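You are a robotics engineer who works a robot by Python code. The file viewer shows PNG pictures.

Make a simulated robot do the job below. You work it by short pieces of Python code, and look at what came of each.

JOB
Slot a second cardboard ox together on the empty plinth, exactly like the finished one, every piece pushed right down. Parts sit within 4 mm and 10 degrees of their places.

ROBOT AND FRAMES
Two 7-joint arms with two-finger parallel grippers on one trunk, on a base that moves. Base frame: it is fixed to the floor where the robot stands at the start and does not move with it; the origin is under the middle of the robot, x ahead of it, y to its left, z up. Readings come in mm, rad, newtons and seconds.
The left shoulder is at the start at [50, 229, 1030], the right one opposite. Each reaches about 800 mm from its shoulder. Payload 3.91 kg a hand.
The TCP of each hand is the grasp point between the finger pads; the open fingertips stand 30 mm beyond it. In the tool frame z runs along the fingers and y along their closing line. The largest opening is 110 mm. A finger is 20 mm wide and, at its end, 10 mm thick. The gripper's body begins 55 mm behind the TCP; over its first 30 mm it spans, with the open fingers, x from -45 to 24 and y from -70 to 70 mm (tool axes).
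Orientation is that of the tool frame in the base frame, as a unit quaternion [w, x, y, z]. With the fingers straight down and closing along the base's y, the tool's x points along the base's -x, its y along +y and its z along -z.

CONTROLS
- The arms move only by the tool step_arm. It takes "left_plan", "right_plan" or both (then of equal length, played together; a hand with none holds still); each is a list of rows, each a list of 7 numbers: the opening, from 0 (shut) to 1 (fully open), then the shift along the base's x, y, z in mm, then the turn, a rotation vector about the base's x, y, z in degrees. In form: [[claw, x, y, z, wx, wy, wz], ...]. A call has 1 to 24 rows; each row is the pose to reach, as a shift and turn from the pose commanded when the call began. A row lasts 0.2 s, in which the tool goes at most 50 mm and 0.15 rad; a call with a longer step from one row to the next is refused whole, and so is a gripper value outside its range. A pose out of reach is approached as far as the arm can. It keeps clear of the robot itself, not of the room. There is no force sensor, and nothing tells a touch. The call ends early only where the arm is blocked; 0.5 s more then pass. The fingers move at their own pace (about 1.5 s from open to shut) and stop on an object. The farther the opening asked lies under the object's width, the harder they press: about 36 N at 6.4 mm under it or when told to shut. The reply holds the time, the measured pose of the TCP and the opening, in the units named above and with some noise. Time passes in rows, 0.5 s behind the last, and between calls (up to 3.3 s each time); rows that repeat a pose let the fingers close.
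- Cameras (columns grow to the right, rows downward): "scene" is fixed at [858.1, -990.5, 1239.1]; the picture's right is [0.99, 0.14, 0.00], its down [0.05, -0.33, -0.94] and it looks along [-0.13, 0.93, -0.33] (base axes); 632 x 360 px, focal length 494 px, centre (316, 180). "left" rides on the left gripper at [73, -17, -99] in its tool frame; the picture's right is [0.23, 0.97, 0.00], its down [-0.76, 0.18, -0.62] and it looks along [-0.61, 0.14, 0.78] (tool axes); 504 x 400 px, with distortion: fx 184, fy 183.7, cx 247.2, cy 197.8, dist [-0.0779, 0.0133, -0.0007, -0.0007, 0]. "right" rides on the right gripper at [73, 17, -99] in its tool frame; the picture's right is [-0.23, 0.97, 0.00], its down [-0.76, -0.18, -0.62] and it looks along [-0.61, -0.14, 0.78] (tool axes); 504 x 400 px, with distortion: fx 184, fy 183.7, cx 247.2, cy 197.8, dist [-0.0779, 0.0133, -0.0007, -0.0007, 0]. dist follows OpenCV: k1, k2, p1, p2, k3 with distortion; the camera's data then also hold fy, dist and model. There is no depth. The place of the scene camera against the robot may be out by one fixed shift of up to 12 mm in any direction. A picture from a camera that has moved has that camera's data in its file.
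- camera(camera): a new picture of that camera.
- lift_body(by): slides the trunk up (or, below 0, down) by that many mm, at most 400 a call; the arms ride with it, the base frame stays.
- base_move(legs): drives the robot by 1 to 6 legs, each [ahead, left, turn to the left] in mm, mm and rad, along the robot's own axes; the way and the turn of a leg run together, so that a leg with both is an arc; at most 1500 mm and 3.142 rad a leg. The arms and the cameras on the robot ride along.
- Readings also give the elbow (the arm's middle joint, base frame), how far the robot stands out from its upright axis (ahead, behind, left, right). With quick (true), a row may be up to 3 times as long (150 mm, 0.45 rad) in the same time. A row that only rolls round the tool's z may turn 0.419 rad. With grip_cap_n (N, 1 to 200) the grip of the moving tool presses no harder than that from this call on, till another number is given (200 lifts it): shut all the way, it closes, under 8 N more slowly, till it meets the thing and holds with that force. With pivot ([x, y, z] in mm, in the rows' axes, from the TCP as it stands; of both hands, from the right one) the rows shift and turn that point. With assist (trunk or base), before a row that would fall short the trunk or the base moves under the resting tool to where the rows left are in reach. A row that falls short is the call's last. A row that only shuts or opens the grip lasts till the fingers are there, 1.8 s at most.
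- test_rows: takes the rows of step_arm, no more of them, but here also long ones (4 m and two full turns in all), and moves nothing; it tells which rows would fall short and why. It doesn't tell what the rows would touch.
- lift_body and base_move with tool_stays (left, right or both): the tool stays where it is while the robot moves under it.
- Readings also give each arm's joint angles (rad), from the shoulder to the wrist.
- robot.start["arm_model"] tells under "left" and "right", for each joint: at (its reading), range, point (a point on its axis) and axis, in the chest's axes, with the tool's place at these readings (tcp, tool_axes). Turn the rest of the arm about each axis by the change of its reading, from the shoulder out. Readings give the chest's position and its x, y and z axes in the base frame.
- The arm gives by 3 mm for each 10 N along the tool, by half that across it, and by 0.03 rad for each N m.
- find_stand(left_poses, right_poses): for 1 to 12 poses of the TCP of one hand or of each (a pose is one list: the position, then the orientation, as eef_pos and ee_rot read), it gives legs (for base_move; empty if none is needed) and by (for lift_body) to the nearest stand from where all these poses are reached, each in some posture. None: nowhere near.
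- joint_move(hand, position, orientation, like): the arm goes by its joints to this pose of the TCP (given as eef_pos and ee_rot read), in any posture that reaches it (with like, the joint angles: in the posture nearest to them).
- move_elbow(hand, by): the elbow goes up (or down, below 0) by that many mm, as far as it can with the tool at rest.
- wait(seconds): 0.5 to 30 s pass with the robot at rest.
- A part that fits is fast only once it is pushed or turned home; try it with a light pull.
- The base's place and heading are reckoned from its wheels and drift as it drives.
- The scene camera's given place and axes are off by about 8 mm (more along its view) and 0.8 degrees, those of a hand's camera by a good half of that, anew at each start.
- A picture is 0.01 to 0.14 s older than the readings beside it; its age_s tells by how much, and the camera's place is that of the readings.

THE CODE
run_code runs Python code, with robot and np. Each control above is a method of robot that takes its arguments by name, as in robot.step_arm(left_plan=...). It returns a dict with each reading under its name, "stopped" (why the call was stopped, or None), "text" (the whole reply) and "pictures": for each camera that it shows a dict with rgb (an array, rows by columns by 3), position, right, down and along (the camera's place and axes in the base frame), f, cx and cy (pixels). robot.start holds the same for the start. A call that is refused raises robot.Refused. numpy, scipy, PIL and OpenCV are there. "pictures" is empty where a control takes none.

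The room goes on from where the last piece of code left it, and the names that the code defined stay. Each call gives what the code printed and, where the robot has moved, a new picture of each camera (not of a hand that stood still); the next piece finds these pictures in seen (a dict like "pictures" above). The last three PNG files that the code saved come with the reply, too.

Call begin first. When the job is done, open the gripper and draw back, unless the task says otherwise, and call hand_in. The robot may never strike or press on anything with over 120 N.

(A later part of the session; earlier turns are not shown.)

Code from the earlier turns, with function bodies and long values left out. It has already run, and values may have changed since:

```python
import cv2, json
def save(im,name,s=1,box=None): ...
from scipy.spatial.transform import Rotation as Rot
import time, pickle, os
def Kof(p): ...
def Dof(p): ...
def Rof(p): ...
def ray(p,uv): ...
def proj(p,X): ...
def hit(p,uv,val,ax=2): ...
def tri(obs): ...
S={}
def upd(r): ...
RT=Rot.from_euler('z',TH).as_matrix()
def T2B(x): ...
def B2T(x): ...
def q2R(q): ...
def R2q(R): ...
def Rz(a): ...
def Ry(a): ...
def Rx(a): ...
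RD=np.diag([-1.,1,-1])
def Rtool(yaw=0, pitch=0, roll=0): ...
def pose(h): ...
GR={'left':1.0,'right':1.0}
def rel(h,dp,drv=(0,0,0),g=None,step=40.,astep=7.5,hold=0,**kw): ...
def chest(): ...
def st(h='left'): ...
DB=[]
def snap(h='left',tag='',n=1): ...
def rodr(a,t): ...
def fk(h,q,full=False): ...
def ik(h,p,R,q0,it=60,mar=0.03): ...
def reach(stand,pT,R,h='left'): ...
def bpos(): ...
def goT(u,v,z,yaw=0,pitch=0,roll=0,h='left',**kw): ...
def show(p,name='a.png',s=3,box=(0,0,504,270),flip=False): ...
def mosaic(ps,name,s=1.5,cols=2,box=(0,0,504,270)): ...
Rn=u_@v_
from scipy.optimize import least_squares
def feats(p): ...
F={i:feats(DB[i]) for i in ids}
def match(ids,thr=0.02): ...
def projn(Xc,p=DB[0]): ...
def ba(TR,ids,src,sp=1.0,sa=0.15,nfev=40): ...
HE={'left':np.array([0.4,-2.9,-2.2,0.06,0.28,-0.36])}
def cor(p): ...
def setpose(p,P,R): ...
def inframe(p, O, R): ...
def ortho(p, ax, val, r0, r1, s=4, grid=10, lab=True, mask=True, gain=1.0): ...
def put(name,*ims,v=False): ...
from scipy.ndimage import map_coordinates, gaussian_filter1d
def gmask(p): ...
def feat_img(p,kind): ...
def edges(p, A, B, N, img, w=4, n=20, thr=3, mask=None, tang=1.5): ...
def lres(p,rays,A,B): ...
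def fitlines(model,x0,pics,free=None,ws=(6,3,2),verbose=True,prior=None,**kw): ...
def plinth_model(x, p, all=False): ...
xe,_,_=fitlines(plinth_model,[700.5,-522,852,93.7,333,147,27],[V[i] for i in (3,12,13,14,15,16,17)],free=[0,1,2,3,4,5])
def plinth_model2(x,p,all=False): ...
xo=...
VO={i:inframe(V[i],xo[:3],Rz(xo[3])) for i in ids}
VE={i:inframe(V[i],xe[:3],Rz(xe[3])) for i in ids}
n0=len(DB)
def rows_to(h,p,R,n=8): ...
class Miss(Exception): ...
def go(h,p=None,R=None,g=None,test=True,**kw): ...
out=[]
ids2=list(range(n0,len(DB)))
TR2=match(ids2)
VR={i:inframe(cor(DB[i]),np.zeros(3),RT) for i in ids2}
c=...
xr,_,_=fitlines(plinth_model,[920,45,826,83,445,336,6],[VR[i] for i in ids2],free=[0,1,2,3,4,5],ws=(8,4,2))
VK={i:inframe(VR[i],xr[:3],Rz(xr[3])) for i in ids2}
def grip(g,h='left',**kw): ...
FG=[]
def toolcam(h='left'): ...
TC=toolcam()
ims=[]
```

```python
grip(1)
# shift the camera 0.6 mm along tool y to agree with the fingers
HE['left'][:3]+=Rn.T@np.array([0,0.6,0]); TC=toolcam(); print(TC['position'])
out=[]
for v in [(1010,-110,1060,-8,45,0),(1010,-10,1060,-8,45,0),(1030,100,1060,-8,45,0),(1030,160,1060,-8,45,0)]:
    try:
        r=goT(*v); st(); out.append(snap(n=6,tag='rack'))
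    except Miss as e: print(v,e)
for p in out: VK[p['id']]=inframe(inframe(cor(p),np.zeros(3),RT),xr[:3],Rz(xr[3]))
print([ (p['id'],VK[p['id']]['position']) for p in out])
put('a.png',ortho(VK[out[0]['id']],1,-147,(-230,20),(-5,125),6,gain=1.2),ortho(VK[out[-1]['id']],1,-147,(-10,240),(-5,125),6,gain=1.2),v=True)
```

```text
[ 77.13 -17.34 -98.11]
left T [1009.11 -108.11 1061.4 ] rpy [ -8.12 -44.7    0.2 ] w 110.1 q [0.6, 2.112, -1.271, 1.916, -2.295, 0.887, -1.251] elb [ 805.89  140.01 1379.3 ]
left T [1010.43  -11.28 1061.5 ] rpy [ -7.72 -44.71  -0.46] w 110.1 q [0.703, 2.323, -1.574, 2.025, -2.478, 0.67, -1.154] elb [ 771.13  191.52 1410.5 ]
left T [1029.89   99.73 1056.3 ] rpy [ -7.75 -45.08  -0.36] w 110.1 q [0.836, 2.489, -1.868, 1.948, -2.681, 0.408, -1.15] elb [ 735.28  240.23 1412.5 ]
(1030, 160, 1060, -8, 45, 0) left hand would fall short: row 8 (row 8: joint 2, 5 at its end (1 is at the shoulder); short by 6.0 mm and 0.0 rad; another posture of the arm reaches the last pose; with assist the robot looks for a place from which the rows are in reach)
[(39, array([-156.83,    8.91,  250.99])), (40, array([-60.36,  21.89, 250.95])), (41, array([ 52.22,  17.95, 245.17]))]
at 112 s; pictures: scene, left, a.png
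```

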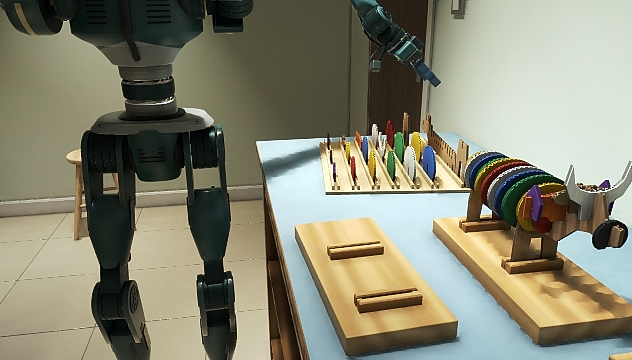

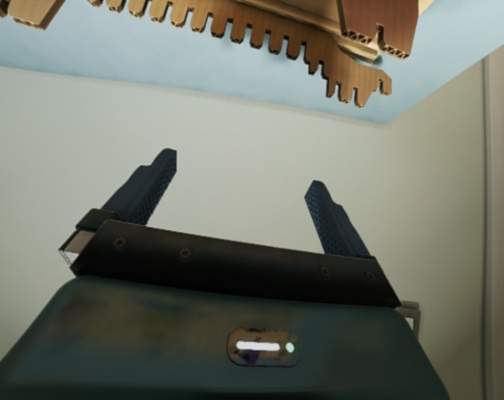

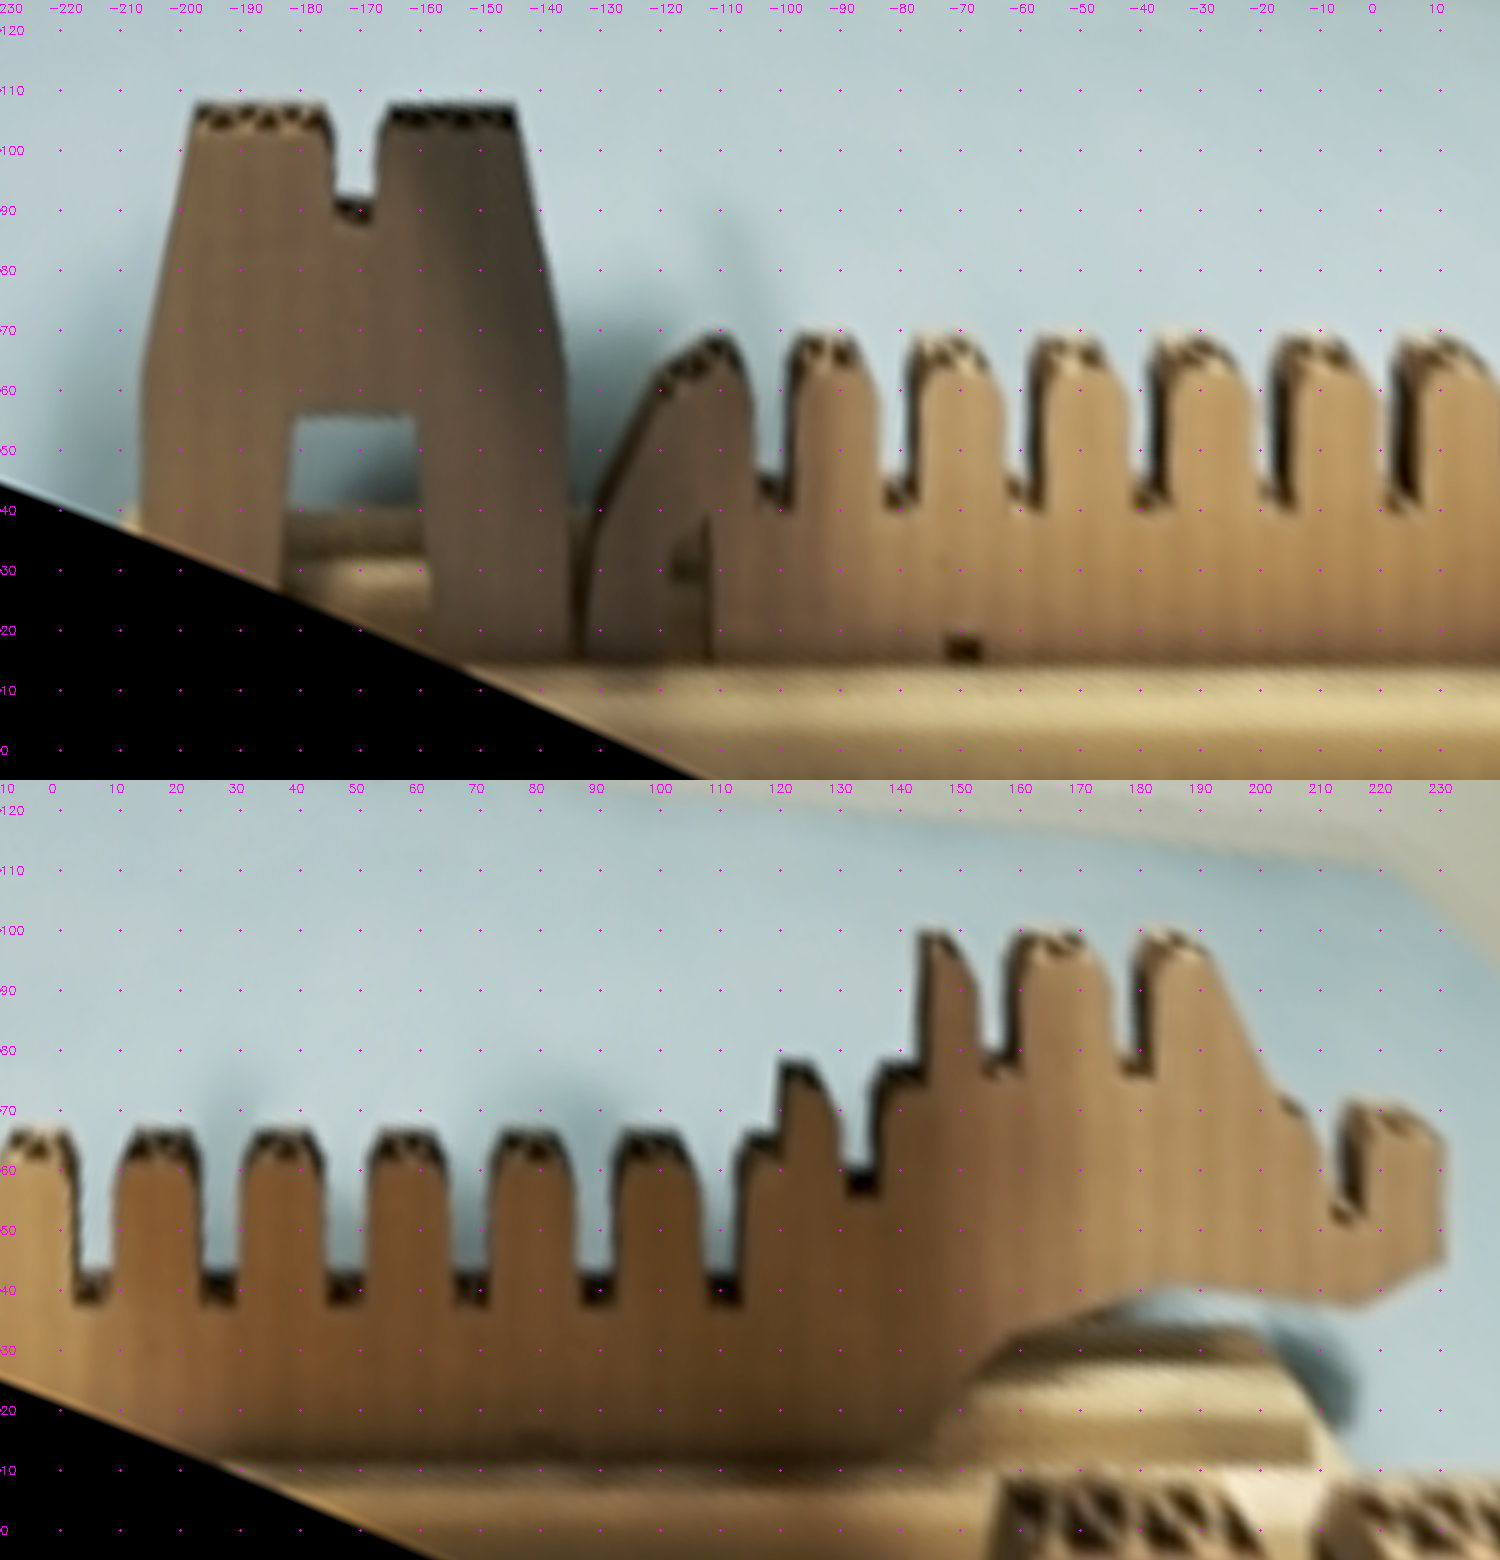

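```python
TK=6.0
def sil(p,poly,O,R,t=TK,ds=3.0,skip=None,front=False):
    # plate frame: x in-plane, y normal, z up. poly CCW in (x,z). returns samples (local pt, local tangent, local outward normal)
    c=(p['position']-O)@R; sg=np.sign(c[1]) if abs(c[1])>t/2 else 0; out=[]
    n=len(poly)
    for i in range(n):
        if skip is not None and skip[i]: continue
        a=poly[i];b=poly[(i+1)%n];d=b-a;L=np.linalg.norm(d);d=d/L;no=np.array([d[1],-d[0]])
        side=no@(c[[0,2]]-a)>0
        ys=[(-sg if (side and not front) else sg)*t/2] if sg else ([-t/2,t/2] if side else [])
        if sg and side and abs(c[1])<45 and not front: ys=[-sg*t/2]
        m=max(1,int(round(L/ds)))
        for y in ys:
            for k in range(m):
                q=a+d*L*(k+.5)/m
                out.append((q[0],y,q[1],d[0],d[1],no[0],no[1],float(side and not front),i))
    return np.array(out).reshape(-1,9)
def hsvok(c,col):
    r,g,b=c[...,0],c[...,1],c[...,2];s=r+g+b+1e-6
    if col=='red': return (r>1.7*g)&(r>1.7*b)
    if col=='orange': return (r>1.45*g)&(g>1.3*b)
    if col=='yellow': return (g>2.2*b)&(r>2.2*b)&(r<1.8*g)
    if col=='green': return (g>1.2*r)&(g>1.1*b)
    if col=='blue': return (b>1.35*r)&(b>1.15*g)
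    if col=='purple': return (b>1.25*g)&(r>1.1*g)
    if col=='white': return (r<1.55*b)&(b<1.15*r)&(g<1.15*r)&(s>150)
    if col=='black': return (s<240)&(r<1.6*b+10)
    if col=='brown': return (r>1.1*g)&(g>1.05*b)&(r<2.0*g)
    return s>0
def pedges(p,Sm,O,R,col,w,mask=None,minc=22):
    if not len(Sm): return Sm,np.zeros((0,2))
    X=O+Sm[:,:3]@R.T; Tn=np.c_[Sm[:,3],0*Sm[:,3],Sm[:,4]]@R.T
    c=(p['position']-O)@R
    # outward direction: away from the plate body in the picture
    No=np.where(Sm[:,7:8]>0,np.c_[0*Sm[:,5],np.sign(Sm[:,1]),0*Sm[:,5]],np.c_[Sm[:,5],0*Sm[:,5],Sm[:,6]])@R.T
    Xc=(X-p['position'])@Rof(p); ok=(Xc[:,2]>20)&(np.hypot(Xc[:,0],Xc[:,1])<2.0*Xc[:,2])
    uv=proj(p,X);t=proj(p,X+Tn*.5)-uv;t/=np.linalg.norm(t,axis=1)[:,None]+1e-12
    nn=np.c_[-t[:,1],t[:,0]];nn*=np.sign(np.sum(nn*(proj(p,X+No*.5)-uv),1))[:,None]
    ss=np.arange(-w-2,w+2.01,.25)
    P=uv[:,None,None]+ss[None,:,None,None]*nn[:,None,None]+np.linspace(-1,1,3)[None,None,:,None]*t[:,None,None]
    H,W=p['rgb'].shape[:2]
    ok&=(P[...,0].min((1,2))>1)&(P[...,1].min((1,2))>1)&(P[...,0].max((1,2))<W-2)&(P[...,1].max((1,2))<H-2)
    P=np.nan_to_num(np.clip(P,0,[W-1,H-1]))
    M=mask if mask is not None else (gmask(p) if 'dist' in p else None)
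    if M is not None: ok&=M[P[...,1].astype(int),P[...,0].astype(int)].min((1,2))>0
    im=p['rgb'].astype(np.float32)
    pr=np.stack([map_coordinates(im[...,k],[P[...,1],P[...,0]],order=1).mean(2) for k in range(3)],-1)
    g=gaussian_filter1d(pr,2.5,order=1,axis=1)*4; gm=np.linalg.norm(g,axis=2)
    ins=np.roll(pr,6,1); outs=np.roll(pr,-6,1)
    sc=gm*hsvok(ins,col)*np.where(hsvok(outs,col),0.0 if col not in('brown',None) else 0.6,1)
    sc[:,:8]=0;sc[:,-8:]=0
    j=np.clip(np.argmax(sc,1),1,len(ss)-2);a=np.arange(len(j))
    for _ in range(3): j=np.clip(j+(gm[a,j+1]>gm[a,j])-1*(gm[a,j-1]>gm[a,j]),1,len(ss)-2)
    ok&=(sc.max(1)>0)&(gm[a,j]>=gm[a,j-1])&(gm[a,j]>=gm[a,j+1])&(j>7)&(j<len(ss)-8)&(np.linalg.norm(ins[a,j]-outs[a,j],axis=1)>minc)
    d=.5*(gm[a,j-1]-gm[a,j+1])/(gm[a,j-1]-2*gm[a,j]+gm[a,j+1]-1e-9)
    e=uv+(ss[j]+np.clip(d,-1,1)*.25)[:,None]*nn
    return np.c_[Sm,nn][ok],e[ok]
def pframe(x): return np.array(x[:3],float),Rz(x[3])@Rx(x[4])@Ry(x[5])
def fitplate(shape,x0,pics,col,sig,ws=(4,2.5,1.5),zmin=-1e9,verbose=True,ds=3.0,front=False,keep=None):
    # x: pos3,yaw,lean,tilt,scale x,scale z ; sig prior sd (0 = fixed)
    poly,skip=shape; x0=np.array(list(x0)+[1,1][:8-len(x0)],float);sig=np.array(list(sig)+[0,0][:8-len(sig)],float)
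    x=x0.copy();fr=np.nonzero(sig)[0]
    for w in ws:
        O,R=pframe(x);obs=[];sc=np.array([x[6],1,x[7]])
        for p in pics:
            Sm=sil(p,poly*x[6:8],O,R,ds=ds,skip=skip,front=front); Sm=Sm[(O+Sm[:,:3]@R.T)[:,2]>zmin]
            if keep is not None: Sm=Sm[keep(p,Sm)]
            s,e=pedges(p,Sm,O,R,col,w); obs.append((p,s[:,:3]/sc,s[:,-2:],e))
        def res(y,pri=True):
            z=x.copy();z[fr]=y;O,R=pframe(z)
            r=[np.sum((proj(p,O+(L*[z[6],1,z[7]])@R.T)-e)*n,1) for p,L,n,e in obs if len(e)]
            return np.concatenate(r+([(y-x0[fr])/sig[fr]*0.5] if pri else []))
        s=least_squares(res,x[fr],loss='cauchy',f_scale=0.2*w+0.1,x_scale=sig[fr]); x[fr]=s.x
    r=res(x[fr],False)
    if verbose: print(col,'n',[len(o[3]) for o in obs] if len(obs)<7 else len(r),'med %.2f'%np.median(np.abs(r)),x if sig[6] else x[:6])
    return x,obs
def ell(a,b,n=40):
    t=np.linspace(0,2*np.pi,n,endpoint=False); P=np.c_[a*np.cos(t),b*np.sin(t)]
    m=(P+np.roll(P,-1,0))/2
    return P,(m[:,1]<0)&(np.abs(m[:,0])<12)
def overlay(p,shape,x,s=5,mar=12,obs=None,gain=1.0,extra=()):
    O,R=pframe(x);poly=shape[0]*(x[6:8] if len(x)>6 else 1)
    fs=[proj(p,O+np.c_[poly[:,0],0*poly[:,0]+y,poly[:,1]]@R.T) for y in(-TK/2,TK/2)]
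    a=np.vstack(fs);H,W=p['rgb'].shape[:2];lo=np.clip(a.min(0)-mar,0,[W-9,H-9]).astype(int);hi=np.clip(a.max(0)+mar,lo+8,[W,H]).astype(int)
    im=cv2.resize(np.ascontiguousarray(p['rgb'][lo[1]:hi[1],lo[0]:hi[0]]),None,fx=s,fy=s,interpolation=cv2.INTER_CUBIC)
    if gain!=1: im=(255*(im/255.)**(1/gain)).astype(np.uint8)
    for f in fs: cv2.polylines(im,[((f-lo+.5)*s*16-8).astype(np.int32)],True,(255,0,255),1,cv2.LINE_AA,4)
    for X in extra: cv2.polylines(im,[((proj(p,X)-lo+.5)*s*16-8).astype(np.int32)],False,(0,255,0),1,cv2.LINE_AA,4)
    if obs is not None:
        for e in obs: cv2.circle(im,tuple(((e-lo+.5)*s).astype(int).tolist()),1,(0,255,255),-1)
    return im
SZ={'L':(52,44),'M':(42,38),'S':(32,31)}
RACK={'redS':(-140,102),'yellowS':(0,102),'yellowM':(-140,56),'blueM':(0,56),'greenM':(-140,10),'whiteM':(140,10),'whiteL':(-140,-36),'greenL':(0,-36),'redL':(140,-36),'blueL':(-140,-82),'yellowL':(0,-82)}
pics=[VK[i] for i in (18,19,23,24,25,26,27,28,29,30,31,32)]
RX={}
t0=time.time()
for k,(x,y) in RACK.items():
    a,b=SZ[k[-1]]
    RX[k],ob=fitplate(ell(a,b),[x,y,b+1,0,0,0,1,1],pics,k[:-1],[10,5,5,1,1,0,.1,.1],ws=(5,3,2,1.5),zmin=20,verbose=False)
    print(k,RX[k][:5],'a,b',RX[k][6:]*[a,b],'top',round(RX[k][2]+RX[k][7]*b,1),sum(len(o[3]) for o in ob))
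print(time.time()-t0)
```

```text
redS [-142.01  104.29   24.69    0.35    0.04] a,b [33.49 36.29] top 61.0 283
yellowS [  0.22 104.54  29.03  -0.34   6.5 ] a,b [33.04 26.02] top 55.0 182
yellowM [-142.09   57.99   32.91    0.33    1.4 ] a,b [44.63 38.25] top 71.2 283
blueM [ 0.2  58.05 32.71  0.56 -0.93] a,b [44.24 39.59] top 72.3 389
greenM [-142.08   12.38   32.29    0.59    0.16] a,b [44.62 40.14] top 72.4 351
whiteM [141.34  12.82  37.83   1.21  -0.98] a,b [42.94 34.01] top 71.8 138
whiteL [-142.25  -34.71   37.33    0.75   -0.74] a,b [55.95 46.21] top 83.5 211
greenL [  0.08 -34.09  37.88   0.1   -0.11] a,b [55.57 42.52] top 80.4 635
redL [143.26 -34.42  36.18  -0.06  -0.14] a,b [55.52 44.18] top 80.4 523
blueL [-142.36  -80.34   37.88   -0.09    0.31] a,b [55.56 42.72] top 80.6 498
yellowL [  0.15 -80.26  35.99   0.05   0.49] a,b [55.72 44.74] top 80.7 432
10.337935447692871
at 112 s; pictures: none, as the robot has not moved
```

```python
SZ={'L':(55.5,43),'M':(44.4,38),'S':(33.3,31)}
ORD=['yellowS','whiteM','blueM','greenM','yellowL','redL','whiteL','blueL','greenL','yellowM','redS']
picsO=[VO[i] for i in (3,4,5,6,7,8,9,10,11,12,15,16,17)]
OXD={}
for j,k in enumerate(ORD):
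    a,b=SZ[k[-1]]
    OXD[k],ob=fitplate(ell(a,b),[-145+21*j,0,104,90,0,0,1,1],picsO,k[:-1],[3,3,5,1,1,0,.1,.1],ws=(3,2,1.5),verbose=False)
    print(k,OXD[k][:5],'a,b',OXD[k][6:]*[a,b],'top',round(OXD[k][2]+OXD[k][7]*b,1),sum(len(o[3]) for o in ob))
put('a.png',ortho(VK[19],1,61,(-200,-80),(-10,90),4,gain=1.3),ortho(VK[19],1,107,(-50,50),(-10,90),4,gain=1.3),ortho(VK[23],1,-31,(-70,70),(-10,90),4,gain=1.3))
put('b.png',np.hstack([ortho(VK[32],1,55,(60,220),(-10,70),4.5,gain=1.3),ortho(VK[32],1,101,(80,220),(-10,70),4.5,gain=1.3)]),np.hstack([ortho(VK[31],1,9,(-60,60),(-10,80),4.5,gain=1.3),ortho(VK[19],1,15,(-60,60),(-10,80),4.5,gain=1.3),ortho(VK[32],1,147,(-30,30),(-10,80),4.5,gain=1.3)]),v=True)
```

```text
yellowS [-144.89    1.    103.77   90.47    1.29] a,b [33.16 31.61] top 135.4 323
whiteM [-124.08    1.24  103.1    90.     -0.28] a,b [44.45 37.83] top 140.9 244
blueM [-103.      1.    103.04   90.15    0.26] a,b [44.02 38.27] top 141.3 421
greenM [-81.82   0.59 103.64  90.01   0.02] a,b [43.86 37.74] top 141.4 409
yellowL [-60.97   0.28 103.67  89.87   0.37] a,b [54.68 42.05] top 145.7 594
redL [-40.34   0.14 104.14  90.06  -0.04] a,b [54.43 42.5 ] top 146.6 827
whiteL [-19.64   0.91 104.1   90.15   0.35] a,b [55.2  43.58] top 147.7 599
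blueL [  1.72   0.09 104.41  90.     0.11] a,b [54.4  42.27] top 146.7 861
greenL [ 22.8    0.76 103.84  90.04  -0.  ] a,b [55.22 42.66] top 146.5 840
yellowM [ 44.04   0.46 103.94  90.11   0.31] a,b [44.15 37.34] top 141.3 536
redS [ 64.86   0.99 103.53  89.49  -0.32] a,b [33.16 31.03] top 134.6 605
at 112 s; pictures: a.png, b.png
```

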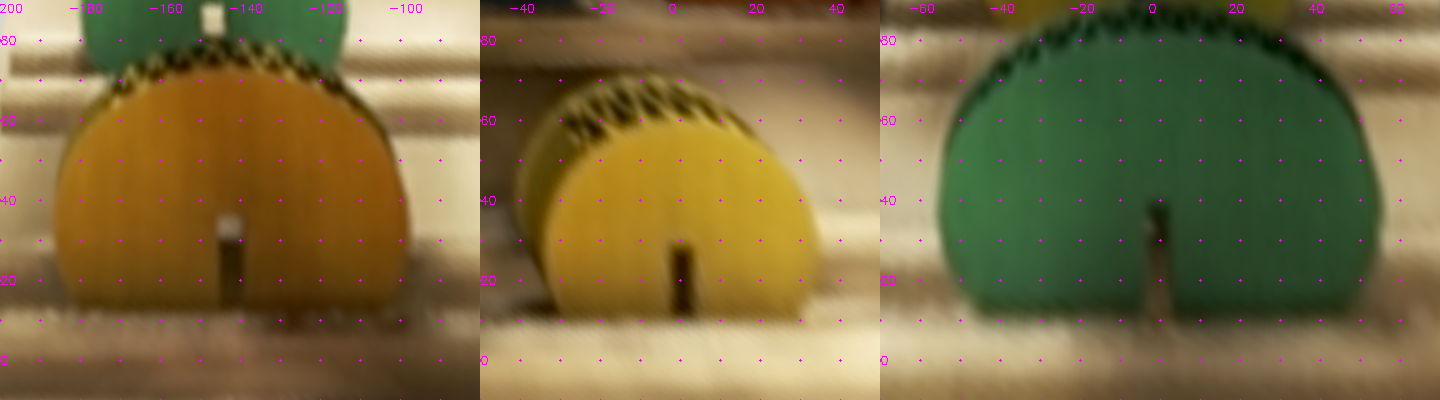

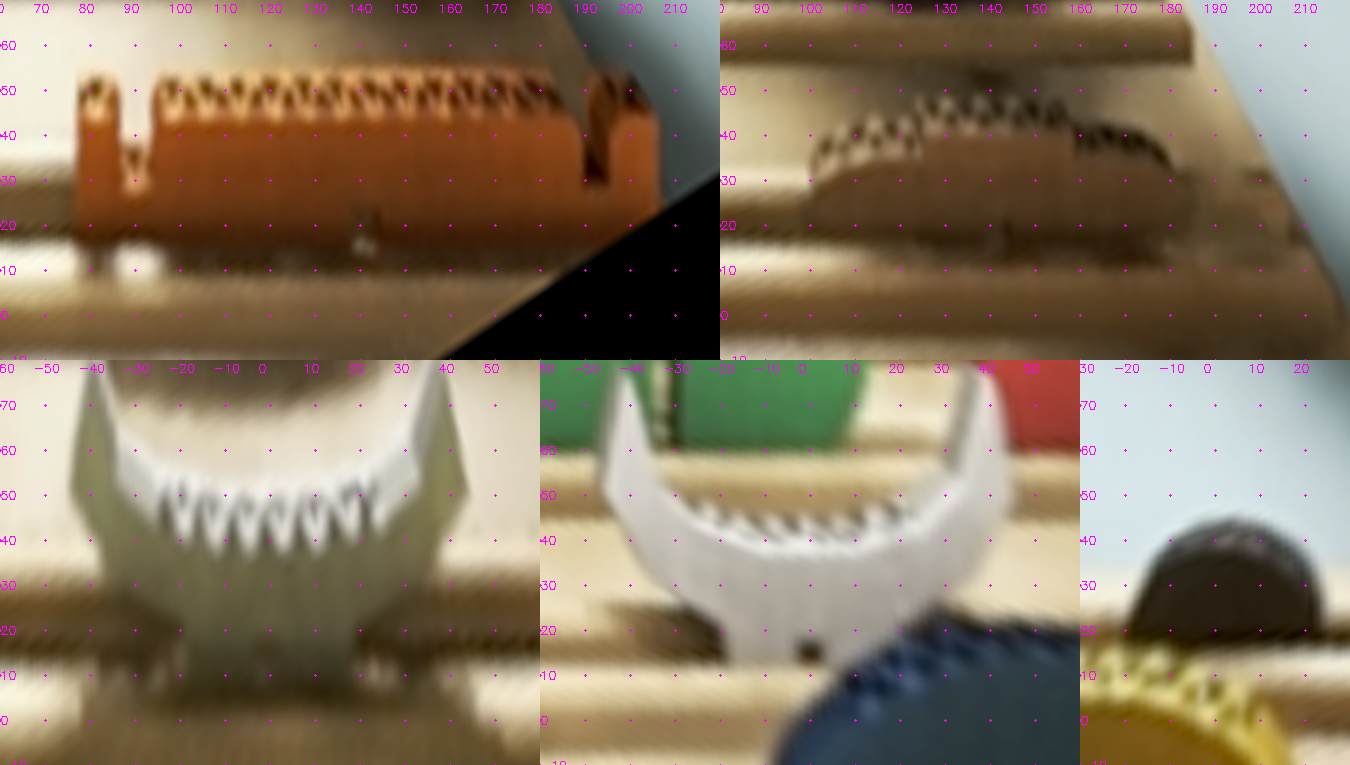

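```python
SZ={'L':(55.2,42.5),'M':(44.2,37.7),'S':(33.2,31.4)}
def shp(pts,minlen=0):
    P=np.array(pts,float)
    if np.sum(P[:,0]*np.roll(P[:,1],-1)-P[:,1]*np.roll(P[:,0],-1))<0: P=P[::-1]
    return P,np.linalg.norm(np.roll(P,-1,0)-P,axis=1)<minlen
def sym(half): return half+[(-x,z) for x,z in half[::-1] if x!=0]
LEG=shp(sym([(10.5,52),(13,0),(35.5,0),(35.5,60),(27,100),(6,100),(3.5,94),(3.5,85)]))
def slot(x,top,bot,top2=None):
    top2=top if top2 is None else top2
    return [(x-6,top),(x-3.5,top-6),(x-3.5,bot),(x+3.5,bot),(x+3.5,top2-6),(x+6,top2)]
SLX=[-145+21*j for j in range(11)]
sp=[(-177,70),(-175,102),(-165,122),(-154,128)]
for x in SLX: sp+=slot(x,128,104)
sp+=[(77,128),(77,140)]+slot(88.5,140,122)+[(100.5,140),(100.5,162)]+slot(111.3,162,142)+slot(134.3,162,142)+[(147,162),(158,136)]+slot(170,135,117.5,134)+[(185.5,131),(185.5,111),(171,103.5),(140,108),(112,101),(82,70)]
for x in (33.5,-113.5): sp+=[(x+6,70),(x+3.5,76),(x+3.5,85),(x-3.5,85),(x-3.5,76),(x-6,70)]
sp+=[(-155.5,70),(-155.5,104),(-162,100),(-166,70)]
SPINE=shp(sp)
pk=[VK[i] for i in (18,19,23,24,25,28,29,39,40,41)]
RX['leg1'],ob=fitplate(LEG,[-171,-149,0,0,0,0,1,1],pk,'brown',[5,5,5,1,1,0,.05,.05],zmin=20)
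RX['leg2'],ob=fitplate(LEG,[142,-80.3,0,0,0,0,1,1],pk,'brown',[5,5,5,1,1,0,.05,.05],zmin=20)
RX['spine'],ob=fitplate(SPINE,[44.5,-149,-69,0,0,0],pk,'brown',[5,5,5,1,1,1],zmin=20)
put('a.png',np.hstack([overlay(VK[39],SPINE,RX['spine'],4)]),overlay(VK[41],SPINE,RX['spine'],4),v=True)
put('b.png',overlay(VK[39],LEG,RX['leg1'],5),overlay(VK[23],LEG,RX['leg1'],5),overlay(VK[25],LEG,RX['leg2'],5),overlay(VK[23],LEG,RX['leg2'],5))
put('c.png',ortho(VE[13],2,12,(-140,60),(-55,55),6),ortho(VE[14],2,12,(-140,60),(-55,55),6),v=True)
```

```text
brown n 817 med 0.34 [-172.01 -151.06    1.29    0.23   -0.14    0.      1.02    0.99]
brown n 615 med 0.28 [143.49 -80.63   3.11  -0.1    0.07   0.     0.99   0.96]
brown n 2726 med 0.45 [  44.34 -150.48  -67.5    -0.02   -0.16    0.  ]
at 112 s; pictures: a.png, b.png, c.png
```

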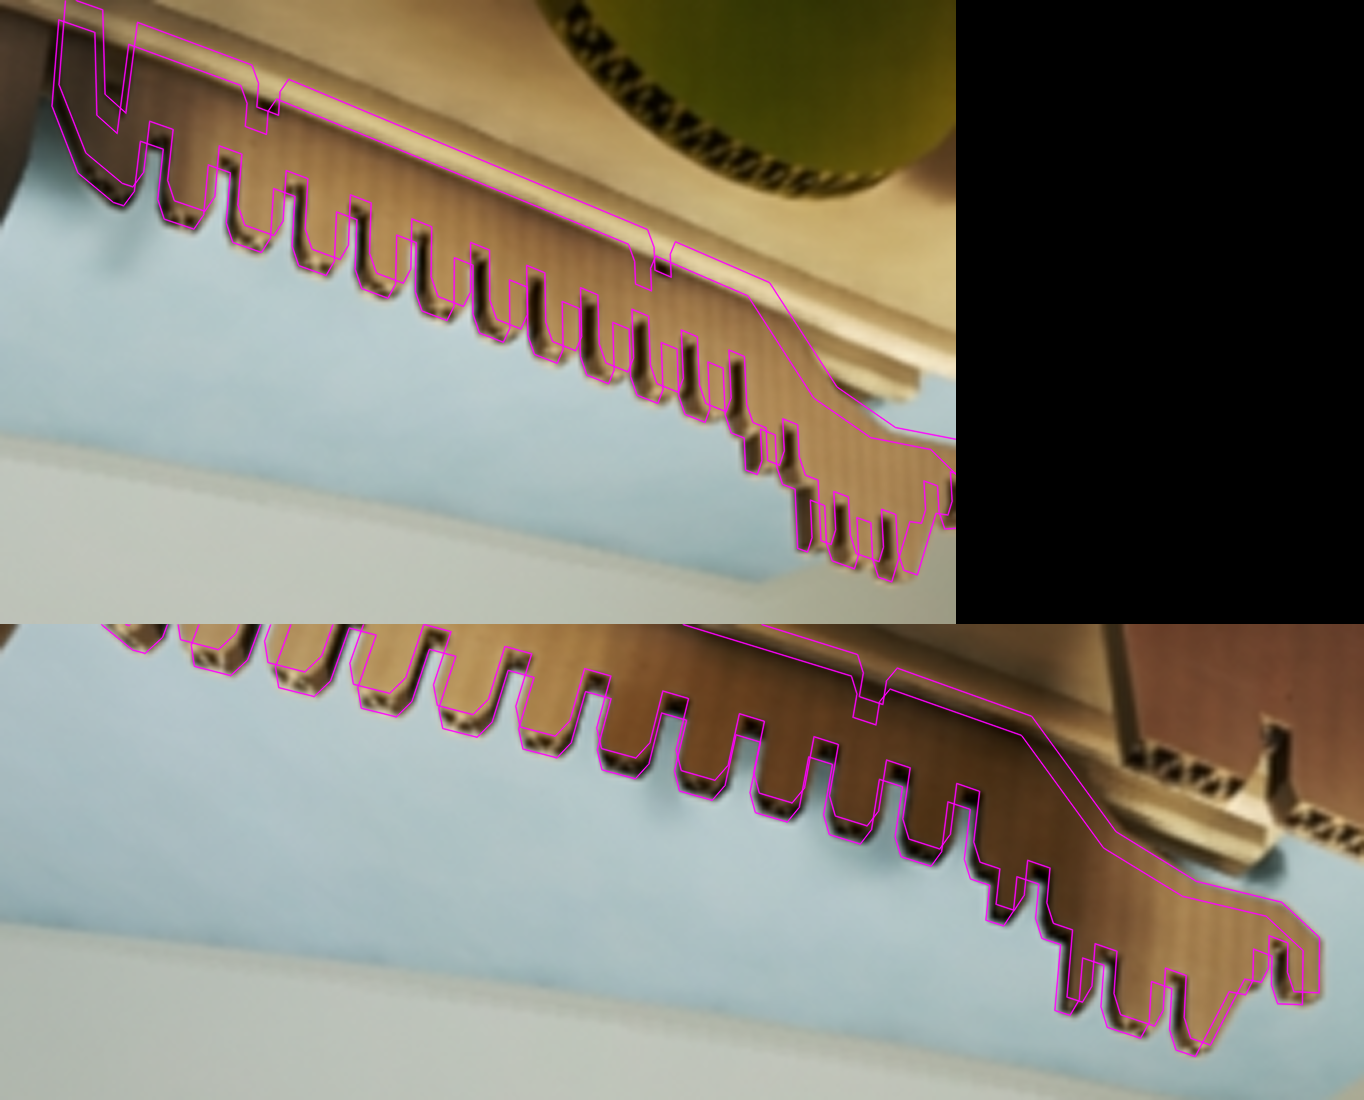

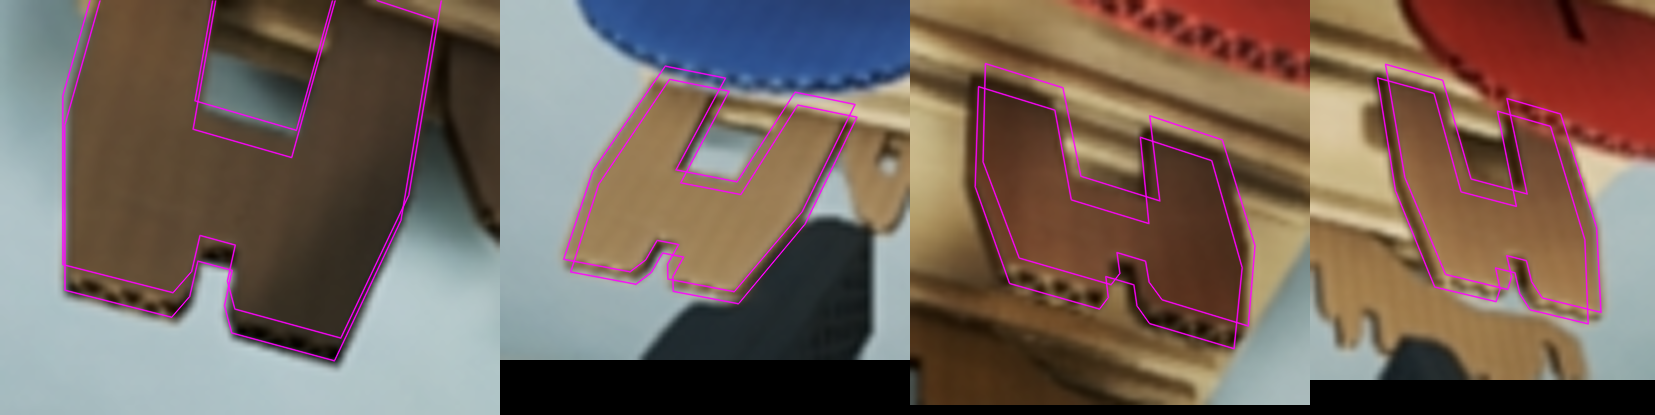

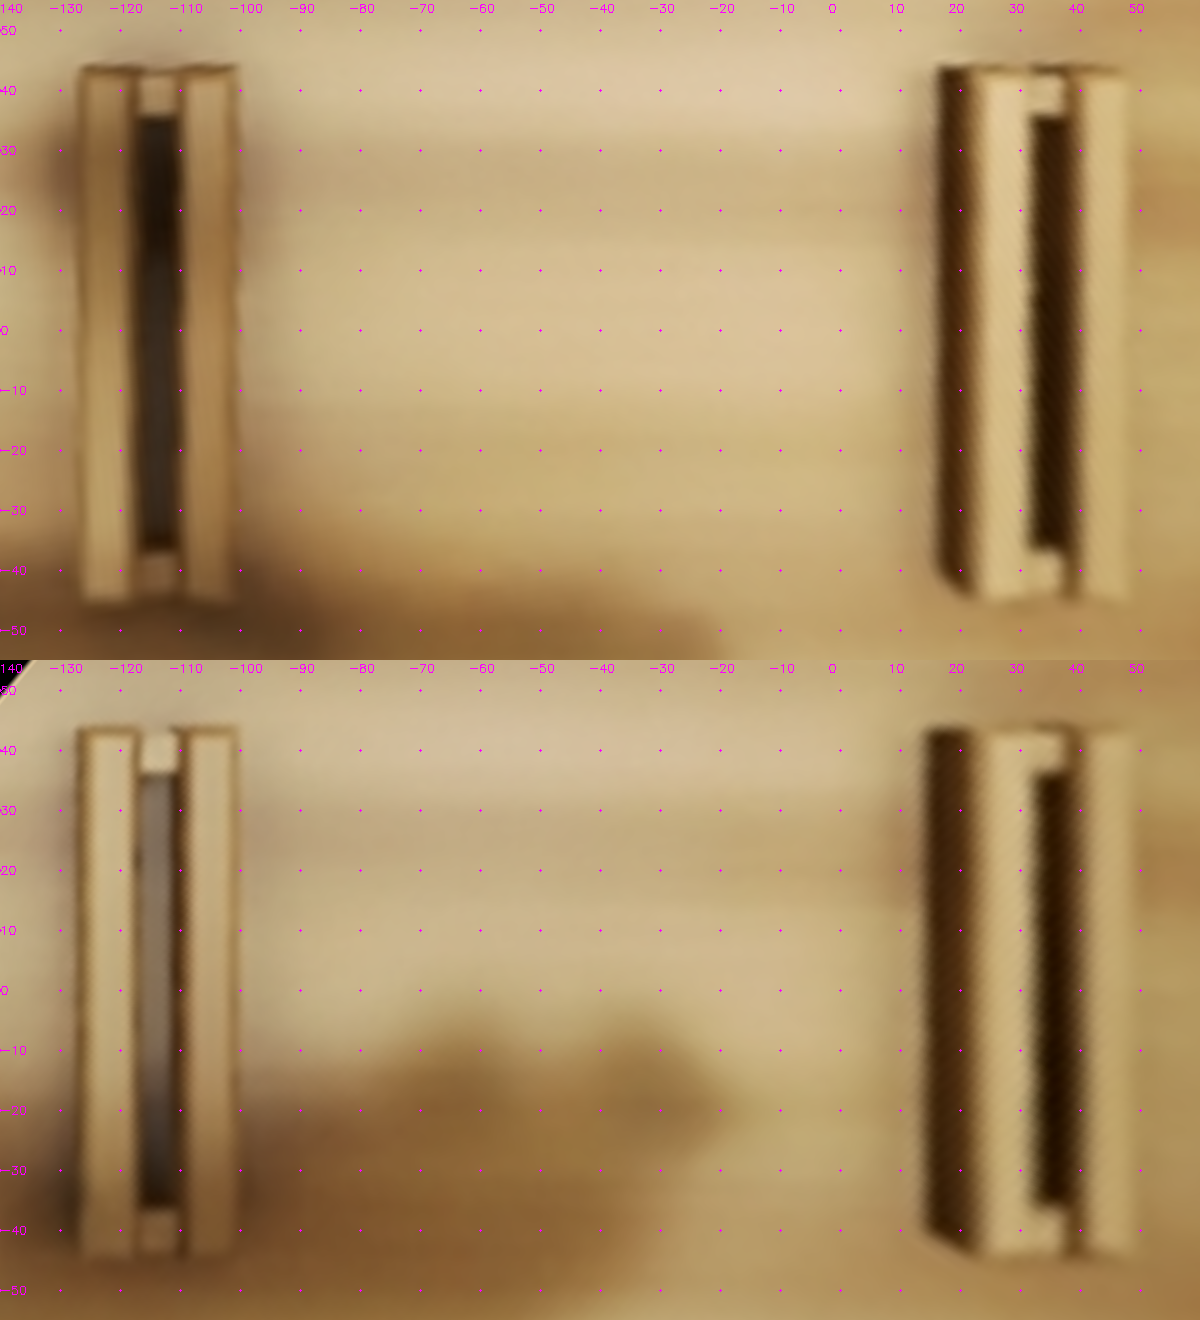

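```python
def scene(n=4):
    ps=[robot.camera(camera='scene')['pictures']['scene'] for i in range(n)]
    p=dict(ps[0]);p['rgb']=np.clip(np.mean([q['rgb'].astype(np.float32) for q in ps],0)+.5,0,255).astype(np.uint8);return p
sc0=scene(8)
OE,RE=xe[:3].copy(),Rz(xe[3])
Oo,Ro=RE.T@(xo[:3]-OE),RE.T@Rz(xo[3])     # model ox frame in E frame
SC=inframe(inframe(sc0,np.zeros(3),RT),OE,RE)
FULL=np.ones((360,632),np.uint8)
def scene_lines(H):
    L=[]
    for O,R,flip in((np.zeros(3),np.eye(3),1),(Oo,Ro,-1)):
        f=lambda x,y,z:O+R@np.array([x*flip,y*flip,z]); g=lambda x,y,z:R@np.array([x*flip,y*flip,z])
        L.append((f(170,-72,0) if flip>0 else f(170,35,0),f(170,72,0),g(-1,0,0),'wood',20))
        L.append((f(-166,-75,0),f(166 if flip>0 else -10,-75,0),g(0,1,0),'wood',30))
        L.append((f(-170,-72,0),f(-170,72,0),g(1,0,0),'lum',25))
        L.append((f(-166,75,0),f(166,75,0),g(0,-1,0),'lum',30))
        L.append((f(-170,-72,-H),f(-170,72,-H),g(0,0,1),'wood',25))
        L.append((f(-166,75,-H),f(166,75,-H),g(0,0,1),'wood',30))
    return L
y=np.r_[np.zeros(6),25.]
def scp(y): return setpose(SC,SC['position']+y[:3],Rot.from_rotvec(y[3:6],degrees=True).as_matrix()@Rof(SC))
cs=[((-170,75,0),(346,338)),((-170,-75,0),(457.3,320.3)),((170,75,0),(294.7,225.6)),((170,-75,0),(371.3,217)),(Oo+Ro@[170,-75,0],(538.8,327)),(Oo+Ro@[-170,-75,0],(433,219))]
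y[:6]=least_squares(lambda z:np.r_[np.concatenate([proj(scp(z),X)-u for X,u in cs]),z[:3]/20,z[3:]/2],y[:6]).x; print(y)
for w in (3,2,1.5):
    p=scp(y);ob=[(k,edges(p,A,B,N,feat_img(p,kind),w,n,mask=FULL)) for k,(A,B,N,kind,n) in enumerate(scene_lines(y[6]))]
    ob=[(k,e) for k,e in ob if len(e)>1]
    po=inframe(p,Oo,Ro);od=[]
    for j,k in enumerate(ORD):
        O,R=pframe([SLX[j],.5,104,90,0,0]);Sm=sil(po,ell(*SZ[k[-1]])[0],O,R,front=False);Sm=Sm[(Sm[:,2]>0)]
        s,e=pedges(po,Sm,O,R,k[:-1],w); od.append(((O+s[:,:3]@R.T)@Ro.T+Oo,s[:,-2:],e))
    def res(z):
        p=scp(z);L=scene_lines(z[6])
        return np.concatenate([lres(p,ray(p,e),L[k][0],L[k][1])*494.5/184 for k,e in ob]+[np.sum((proj(p,X)-e)*n,1)*.4 for X,n,e in od if len(e)]+[z[:3]/20,z[3:6]/2])
    y=least_squares(res,y,loss='cauchy',f_scale=.3).x; print(y,np.median(np.abs(res(y))))
SCE=scp(y);PH=y[6];print(SCE['position'])
print([ (k,np.round(np.mean(lres(SCE,ray(SCE,e),*scene_lines(PH)[k][:2]))*2.7,2)) for k,e in ob])
def sceneE(n=4):
    p=dict(SCE);p['rgb']=scene(n)['rgb'];return p
def sock(x):
    return [np.array([(x+a*12.5,b*44,z) for a,b in((-1,-1),(1,-1),(1,1),(-1,1),(-1,-1))]) for z in (0,14)]+[np.array([(x+a*3.5,b*36.5,14) for a,b in((-1,-1),(1,-1),(1,1),(-1,1),(-1,-1))])]
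put('a.png',overlay(SCE,LEG,[-113.5,0,0,90,0,0],6,mar=25,extra=sock(-113.5)+sock(33.5)),overlay(inframe(SCE,Oo,Ro),SPINE,[0,0.5,0,0,0,0],5,mar=35))
```

```text
[13.3  -7.77 -9.63  0.64 -0.17  0.49 25.  ]
[ 18.24  -4.38 -12.72   0.3   -0.05   0.26  25.85] 0.13480442458625258
[ 18.28  -4.41 -12.79   0.3   -0.05   0.26  25.86] 0.13227182376284624
[ 18.28  -4.41 -12.78   0.3   -0.05   0.26  25.87] 0.1287874163756978
[-651.23  221.84  379.34]
[(0, np.float64(0.05)), (1, np.float64(-0.48)), (2, np.float64(0.1)), (3, np.float64(-0.02)), (4, np.float64(-0.1)), (5, np.float64(0.1)), (6, np.float64(-0.05)), (7, np.float64(-0.17)), (8, np.float64(-0.03)), (9, np.float64(0.11)), (10, np.float64(-0.11)), (11, np.float64(0.26))]
at 112 s; pictures: a.png
```

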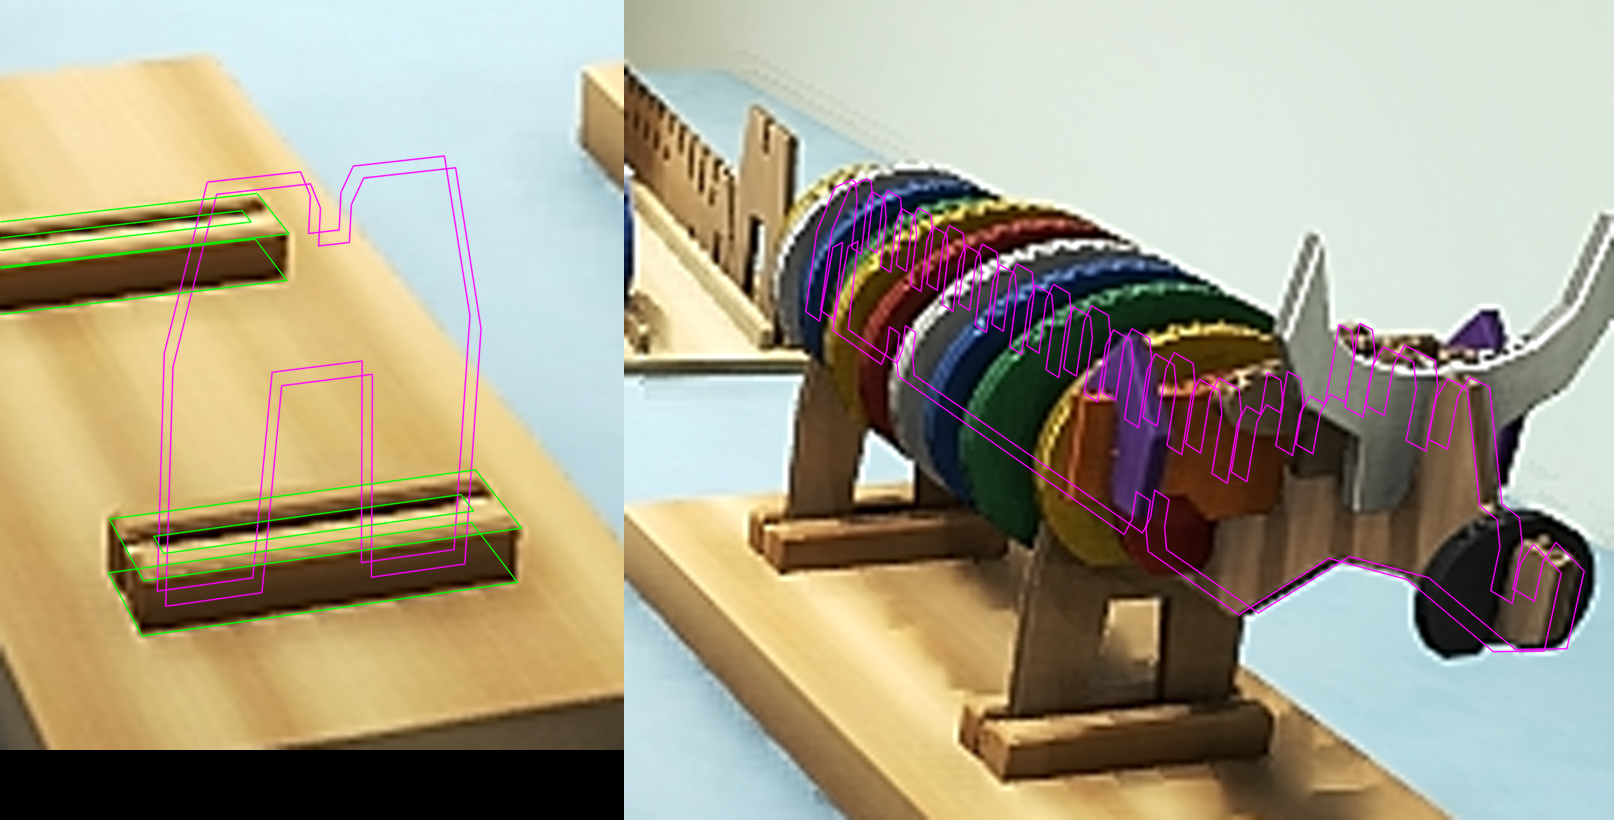

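```python
BODY=np.array([(0,345),(55,275),(66,262),(104,214),(385,254),(404,298),(470,400),(0,400)])
def hull(M,uv,grow=0):
    h=cv2.convexHull(np.clip(uv,-2000,2000).astype(np.float32)).reshape(-1,2)
    cv2.fillConvexPoly(M,np.round(h).astype(np.int32),0)
    if grow: cv2.polylines(M,[np.round(h).astype(np.int32)],True,0,2*grow+1)
_mc={}
def fmask(w):
    k=round(w)
    if k not in _mc:
        M=np.ones((400,504),np.uint8)*255; cv2.fillPoly(M,[BODY],0)
        for s in(-1,1):
            for xx,t,z0,z1 in((10,11,30,0),(11,16.5,7,-55)):
                hull(M,proj(TC,[(a*xx,s*(w/2+b),z) for a in(-1,1) for b in(0,t) for z in(z0,z1)]),1)
        _mc[k]=M
    return _mc[k]
def gmask(p): return p['mask'] if 'mask' in p else fmask(p.get('w',110))
def cshot(tag='',n=4): return cor(snap('left',tag,n))
FR={'K':(T2B(xr[:3]),RT@Rz(xr[3])),'E':(T2B(xe[:3]),RT@Rz(xe[3]))}
def goF(f,pos,yaw=0,lean=0,tilt=0,**kw):
    O,R=FR[f]; return go('left',O+R@np.array(pos,float),R@Rz(yaw)@Rx(lean)@Ry(tilt)@RD,**kw)
def handF(f,p=None):
    O,R=FR[f]; tp,tR=pose('left') if p is None else (p['tp'],p['tR'])
    return np.r_[R.T@(tp-O),Rot.from_matrix(R.T@tR@RD).as_euler('ZXY',degrees=True)]
def inF(p,f): return inframe(p,*FR[f])
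def camhand(p):
    # hand frame (z up) from the picture's own pose
    R=Rof(p)@Rof(TC).T; return p['position']-R@TC['position'],R@RD
def x6(O,R): return np.r_[O,Rot.from_matrix(R).as_euler('ZXY',degrees=True)]
def inhand(p):
    q=setpose(p,RD@TC['position'],RD@Rof(TC)); return q
goT(1000,-60,1080,20,10); grip(30/110)
goF('K',[-150,-40,215],0); a=inF(cshot('pick'),'K')
goF('K',[-172,-150.6,150],0); b=inF(cshot('pick'),'K'); st()
x,ob=fitplate(LEG,RX['leg1'][:6],[a,b],'brown',[5,5,5,1,1,0],zmin=20)
print(handF('K'),x6(*camhand(b)))
put('a.png',overlay(a,LEG,x,5,obs=ob[0][3]),overlay(b,LEG,x,5,obs=ob[1][3],mar=30))
```

```text
left T [1040.01 -146.96  976.2 ] rpy [82.23 -0.25  0.06] w 30.3 q [-0.232, 1.719, -0.483, 0.958, -0.988, 1.108, -0.904] elb [ 838.55   37.54 1291.9 ]
brown n [93, 81] med 0.25 [-171.43 -149.34    1.45    0.59    0.41    0.  ]
[-173.14 -150.75  150.41    0.15    0.06   -0.25] [-173.63 -150.35  150.56    0.14    0.13   -0.22]
at 120 s; pictures: scene, left, a.png
```

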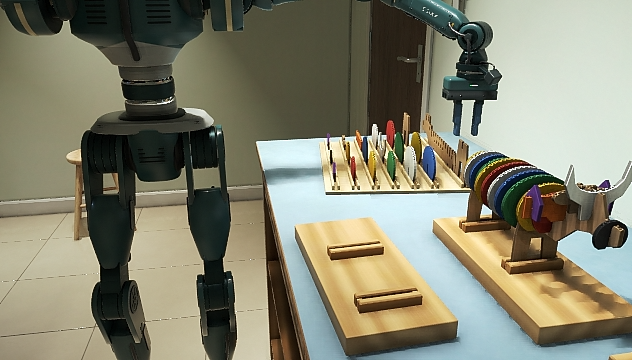

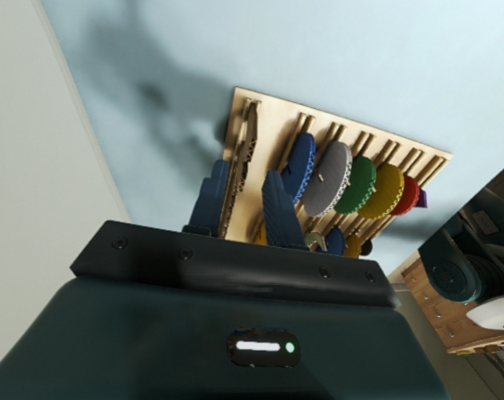

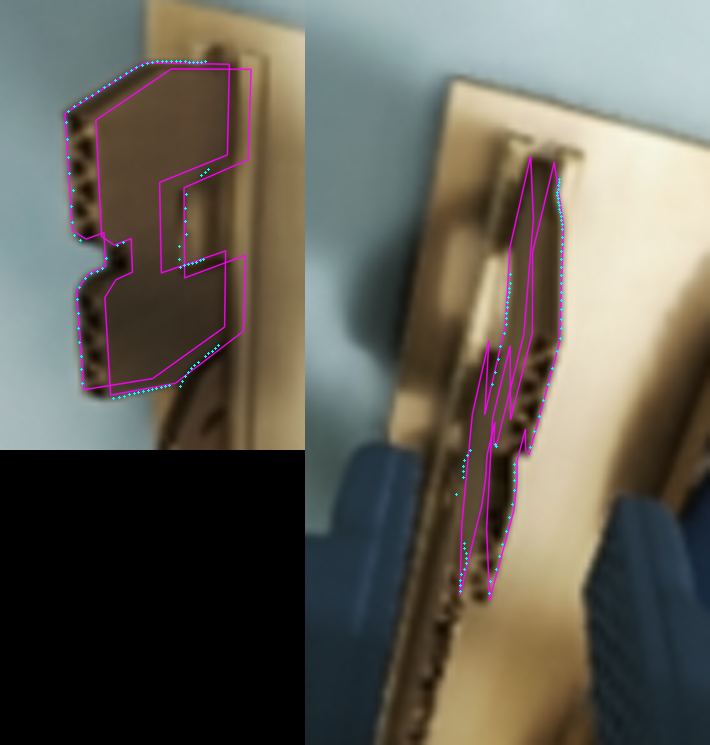

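```python
def relF(f,d,drv=(0,0,0),**kw):
    O,R=FR[f]; return rel('left',R@np.array(d,float),R@np.array(drv,float),**kw)
goF('K',[x[0],-149.6,100],0,step=20); c=inF(cshot('pick'),'K'); print(handF('K'))
x2,ob=fitplate(LEG,x[:6],[c],'brown',[1,3,1,0.5,0.5,0],zmin=20)
put('a.png',overlay(c,LEG,x2,5,obs=ob[0][3],mar=30))
```

```text
[-169.97 -151.19  100.61    0.15   -0.06    0.25]
brown n [88] med 0.22 [-173.2  -152.62    6.05   -0.2    -0.84    0.  ]
at 121 s; pictures: scene, left, a.png
```

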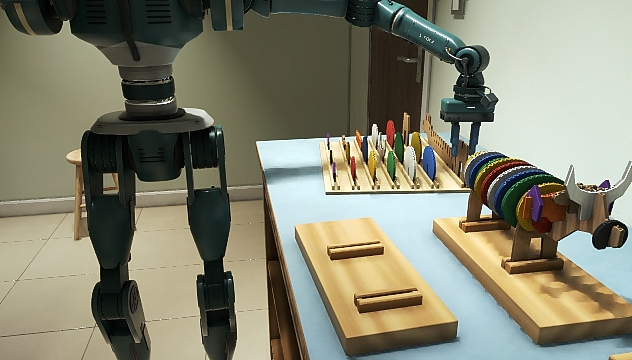

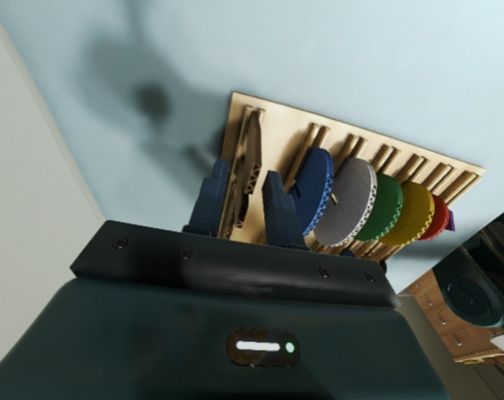

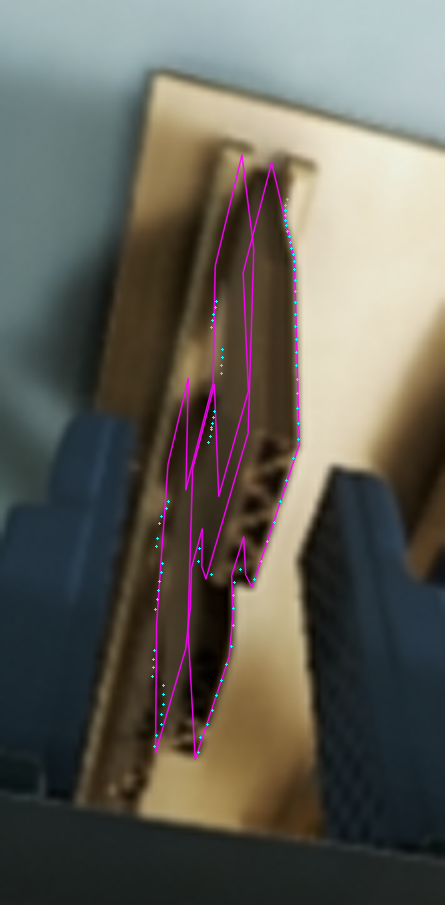

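```python
print(grip(0,grip_cap_n=30)); d=inF(cshot('pick'),'K'); print(d['w'],handF('K'))
relF('K',[0,0,25],step=8); print(S['left_gripper_width'],handF('K'))
relF('K',[0,0,105],step=25); e=cshot('held'); print(e['w'],handF('K'))
hx,ob=fitplate(LEG,[-1,0,-99,0,0,0],[inhand(e)],'brown',[1,1,1,0.5,0.5,0])
put('a.png',overlay(inhand(e),LEG,hx,6,obs=ob[0][3],mar=30))
```

```text
5.4
5.3 [-170.56 -151.09  100.61    0.15   -0.06    0.25]
5.3 [-171.86 -150.36  125.41    0.15   -0.06    0.25]
5.3 [-171.64 -150.9   228.51    0.15   -0.06    0.25]
brown n [61] med 0.14 [  2.12   0.94 -99.23   0.35   0.37   0.  ]
at 126 s; pictures: scene, left, a.png
```

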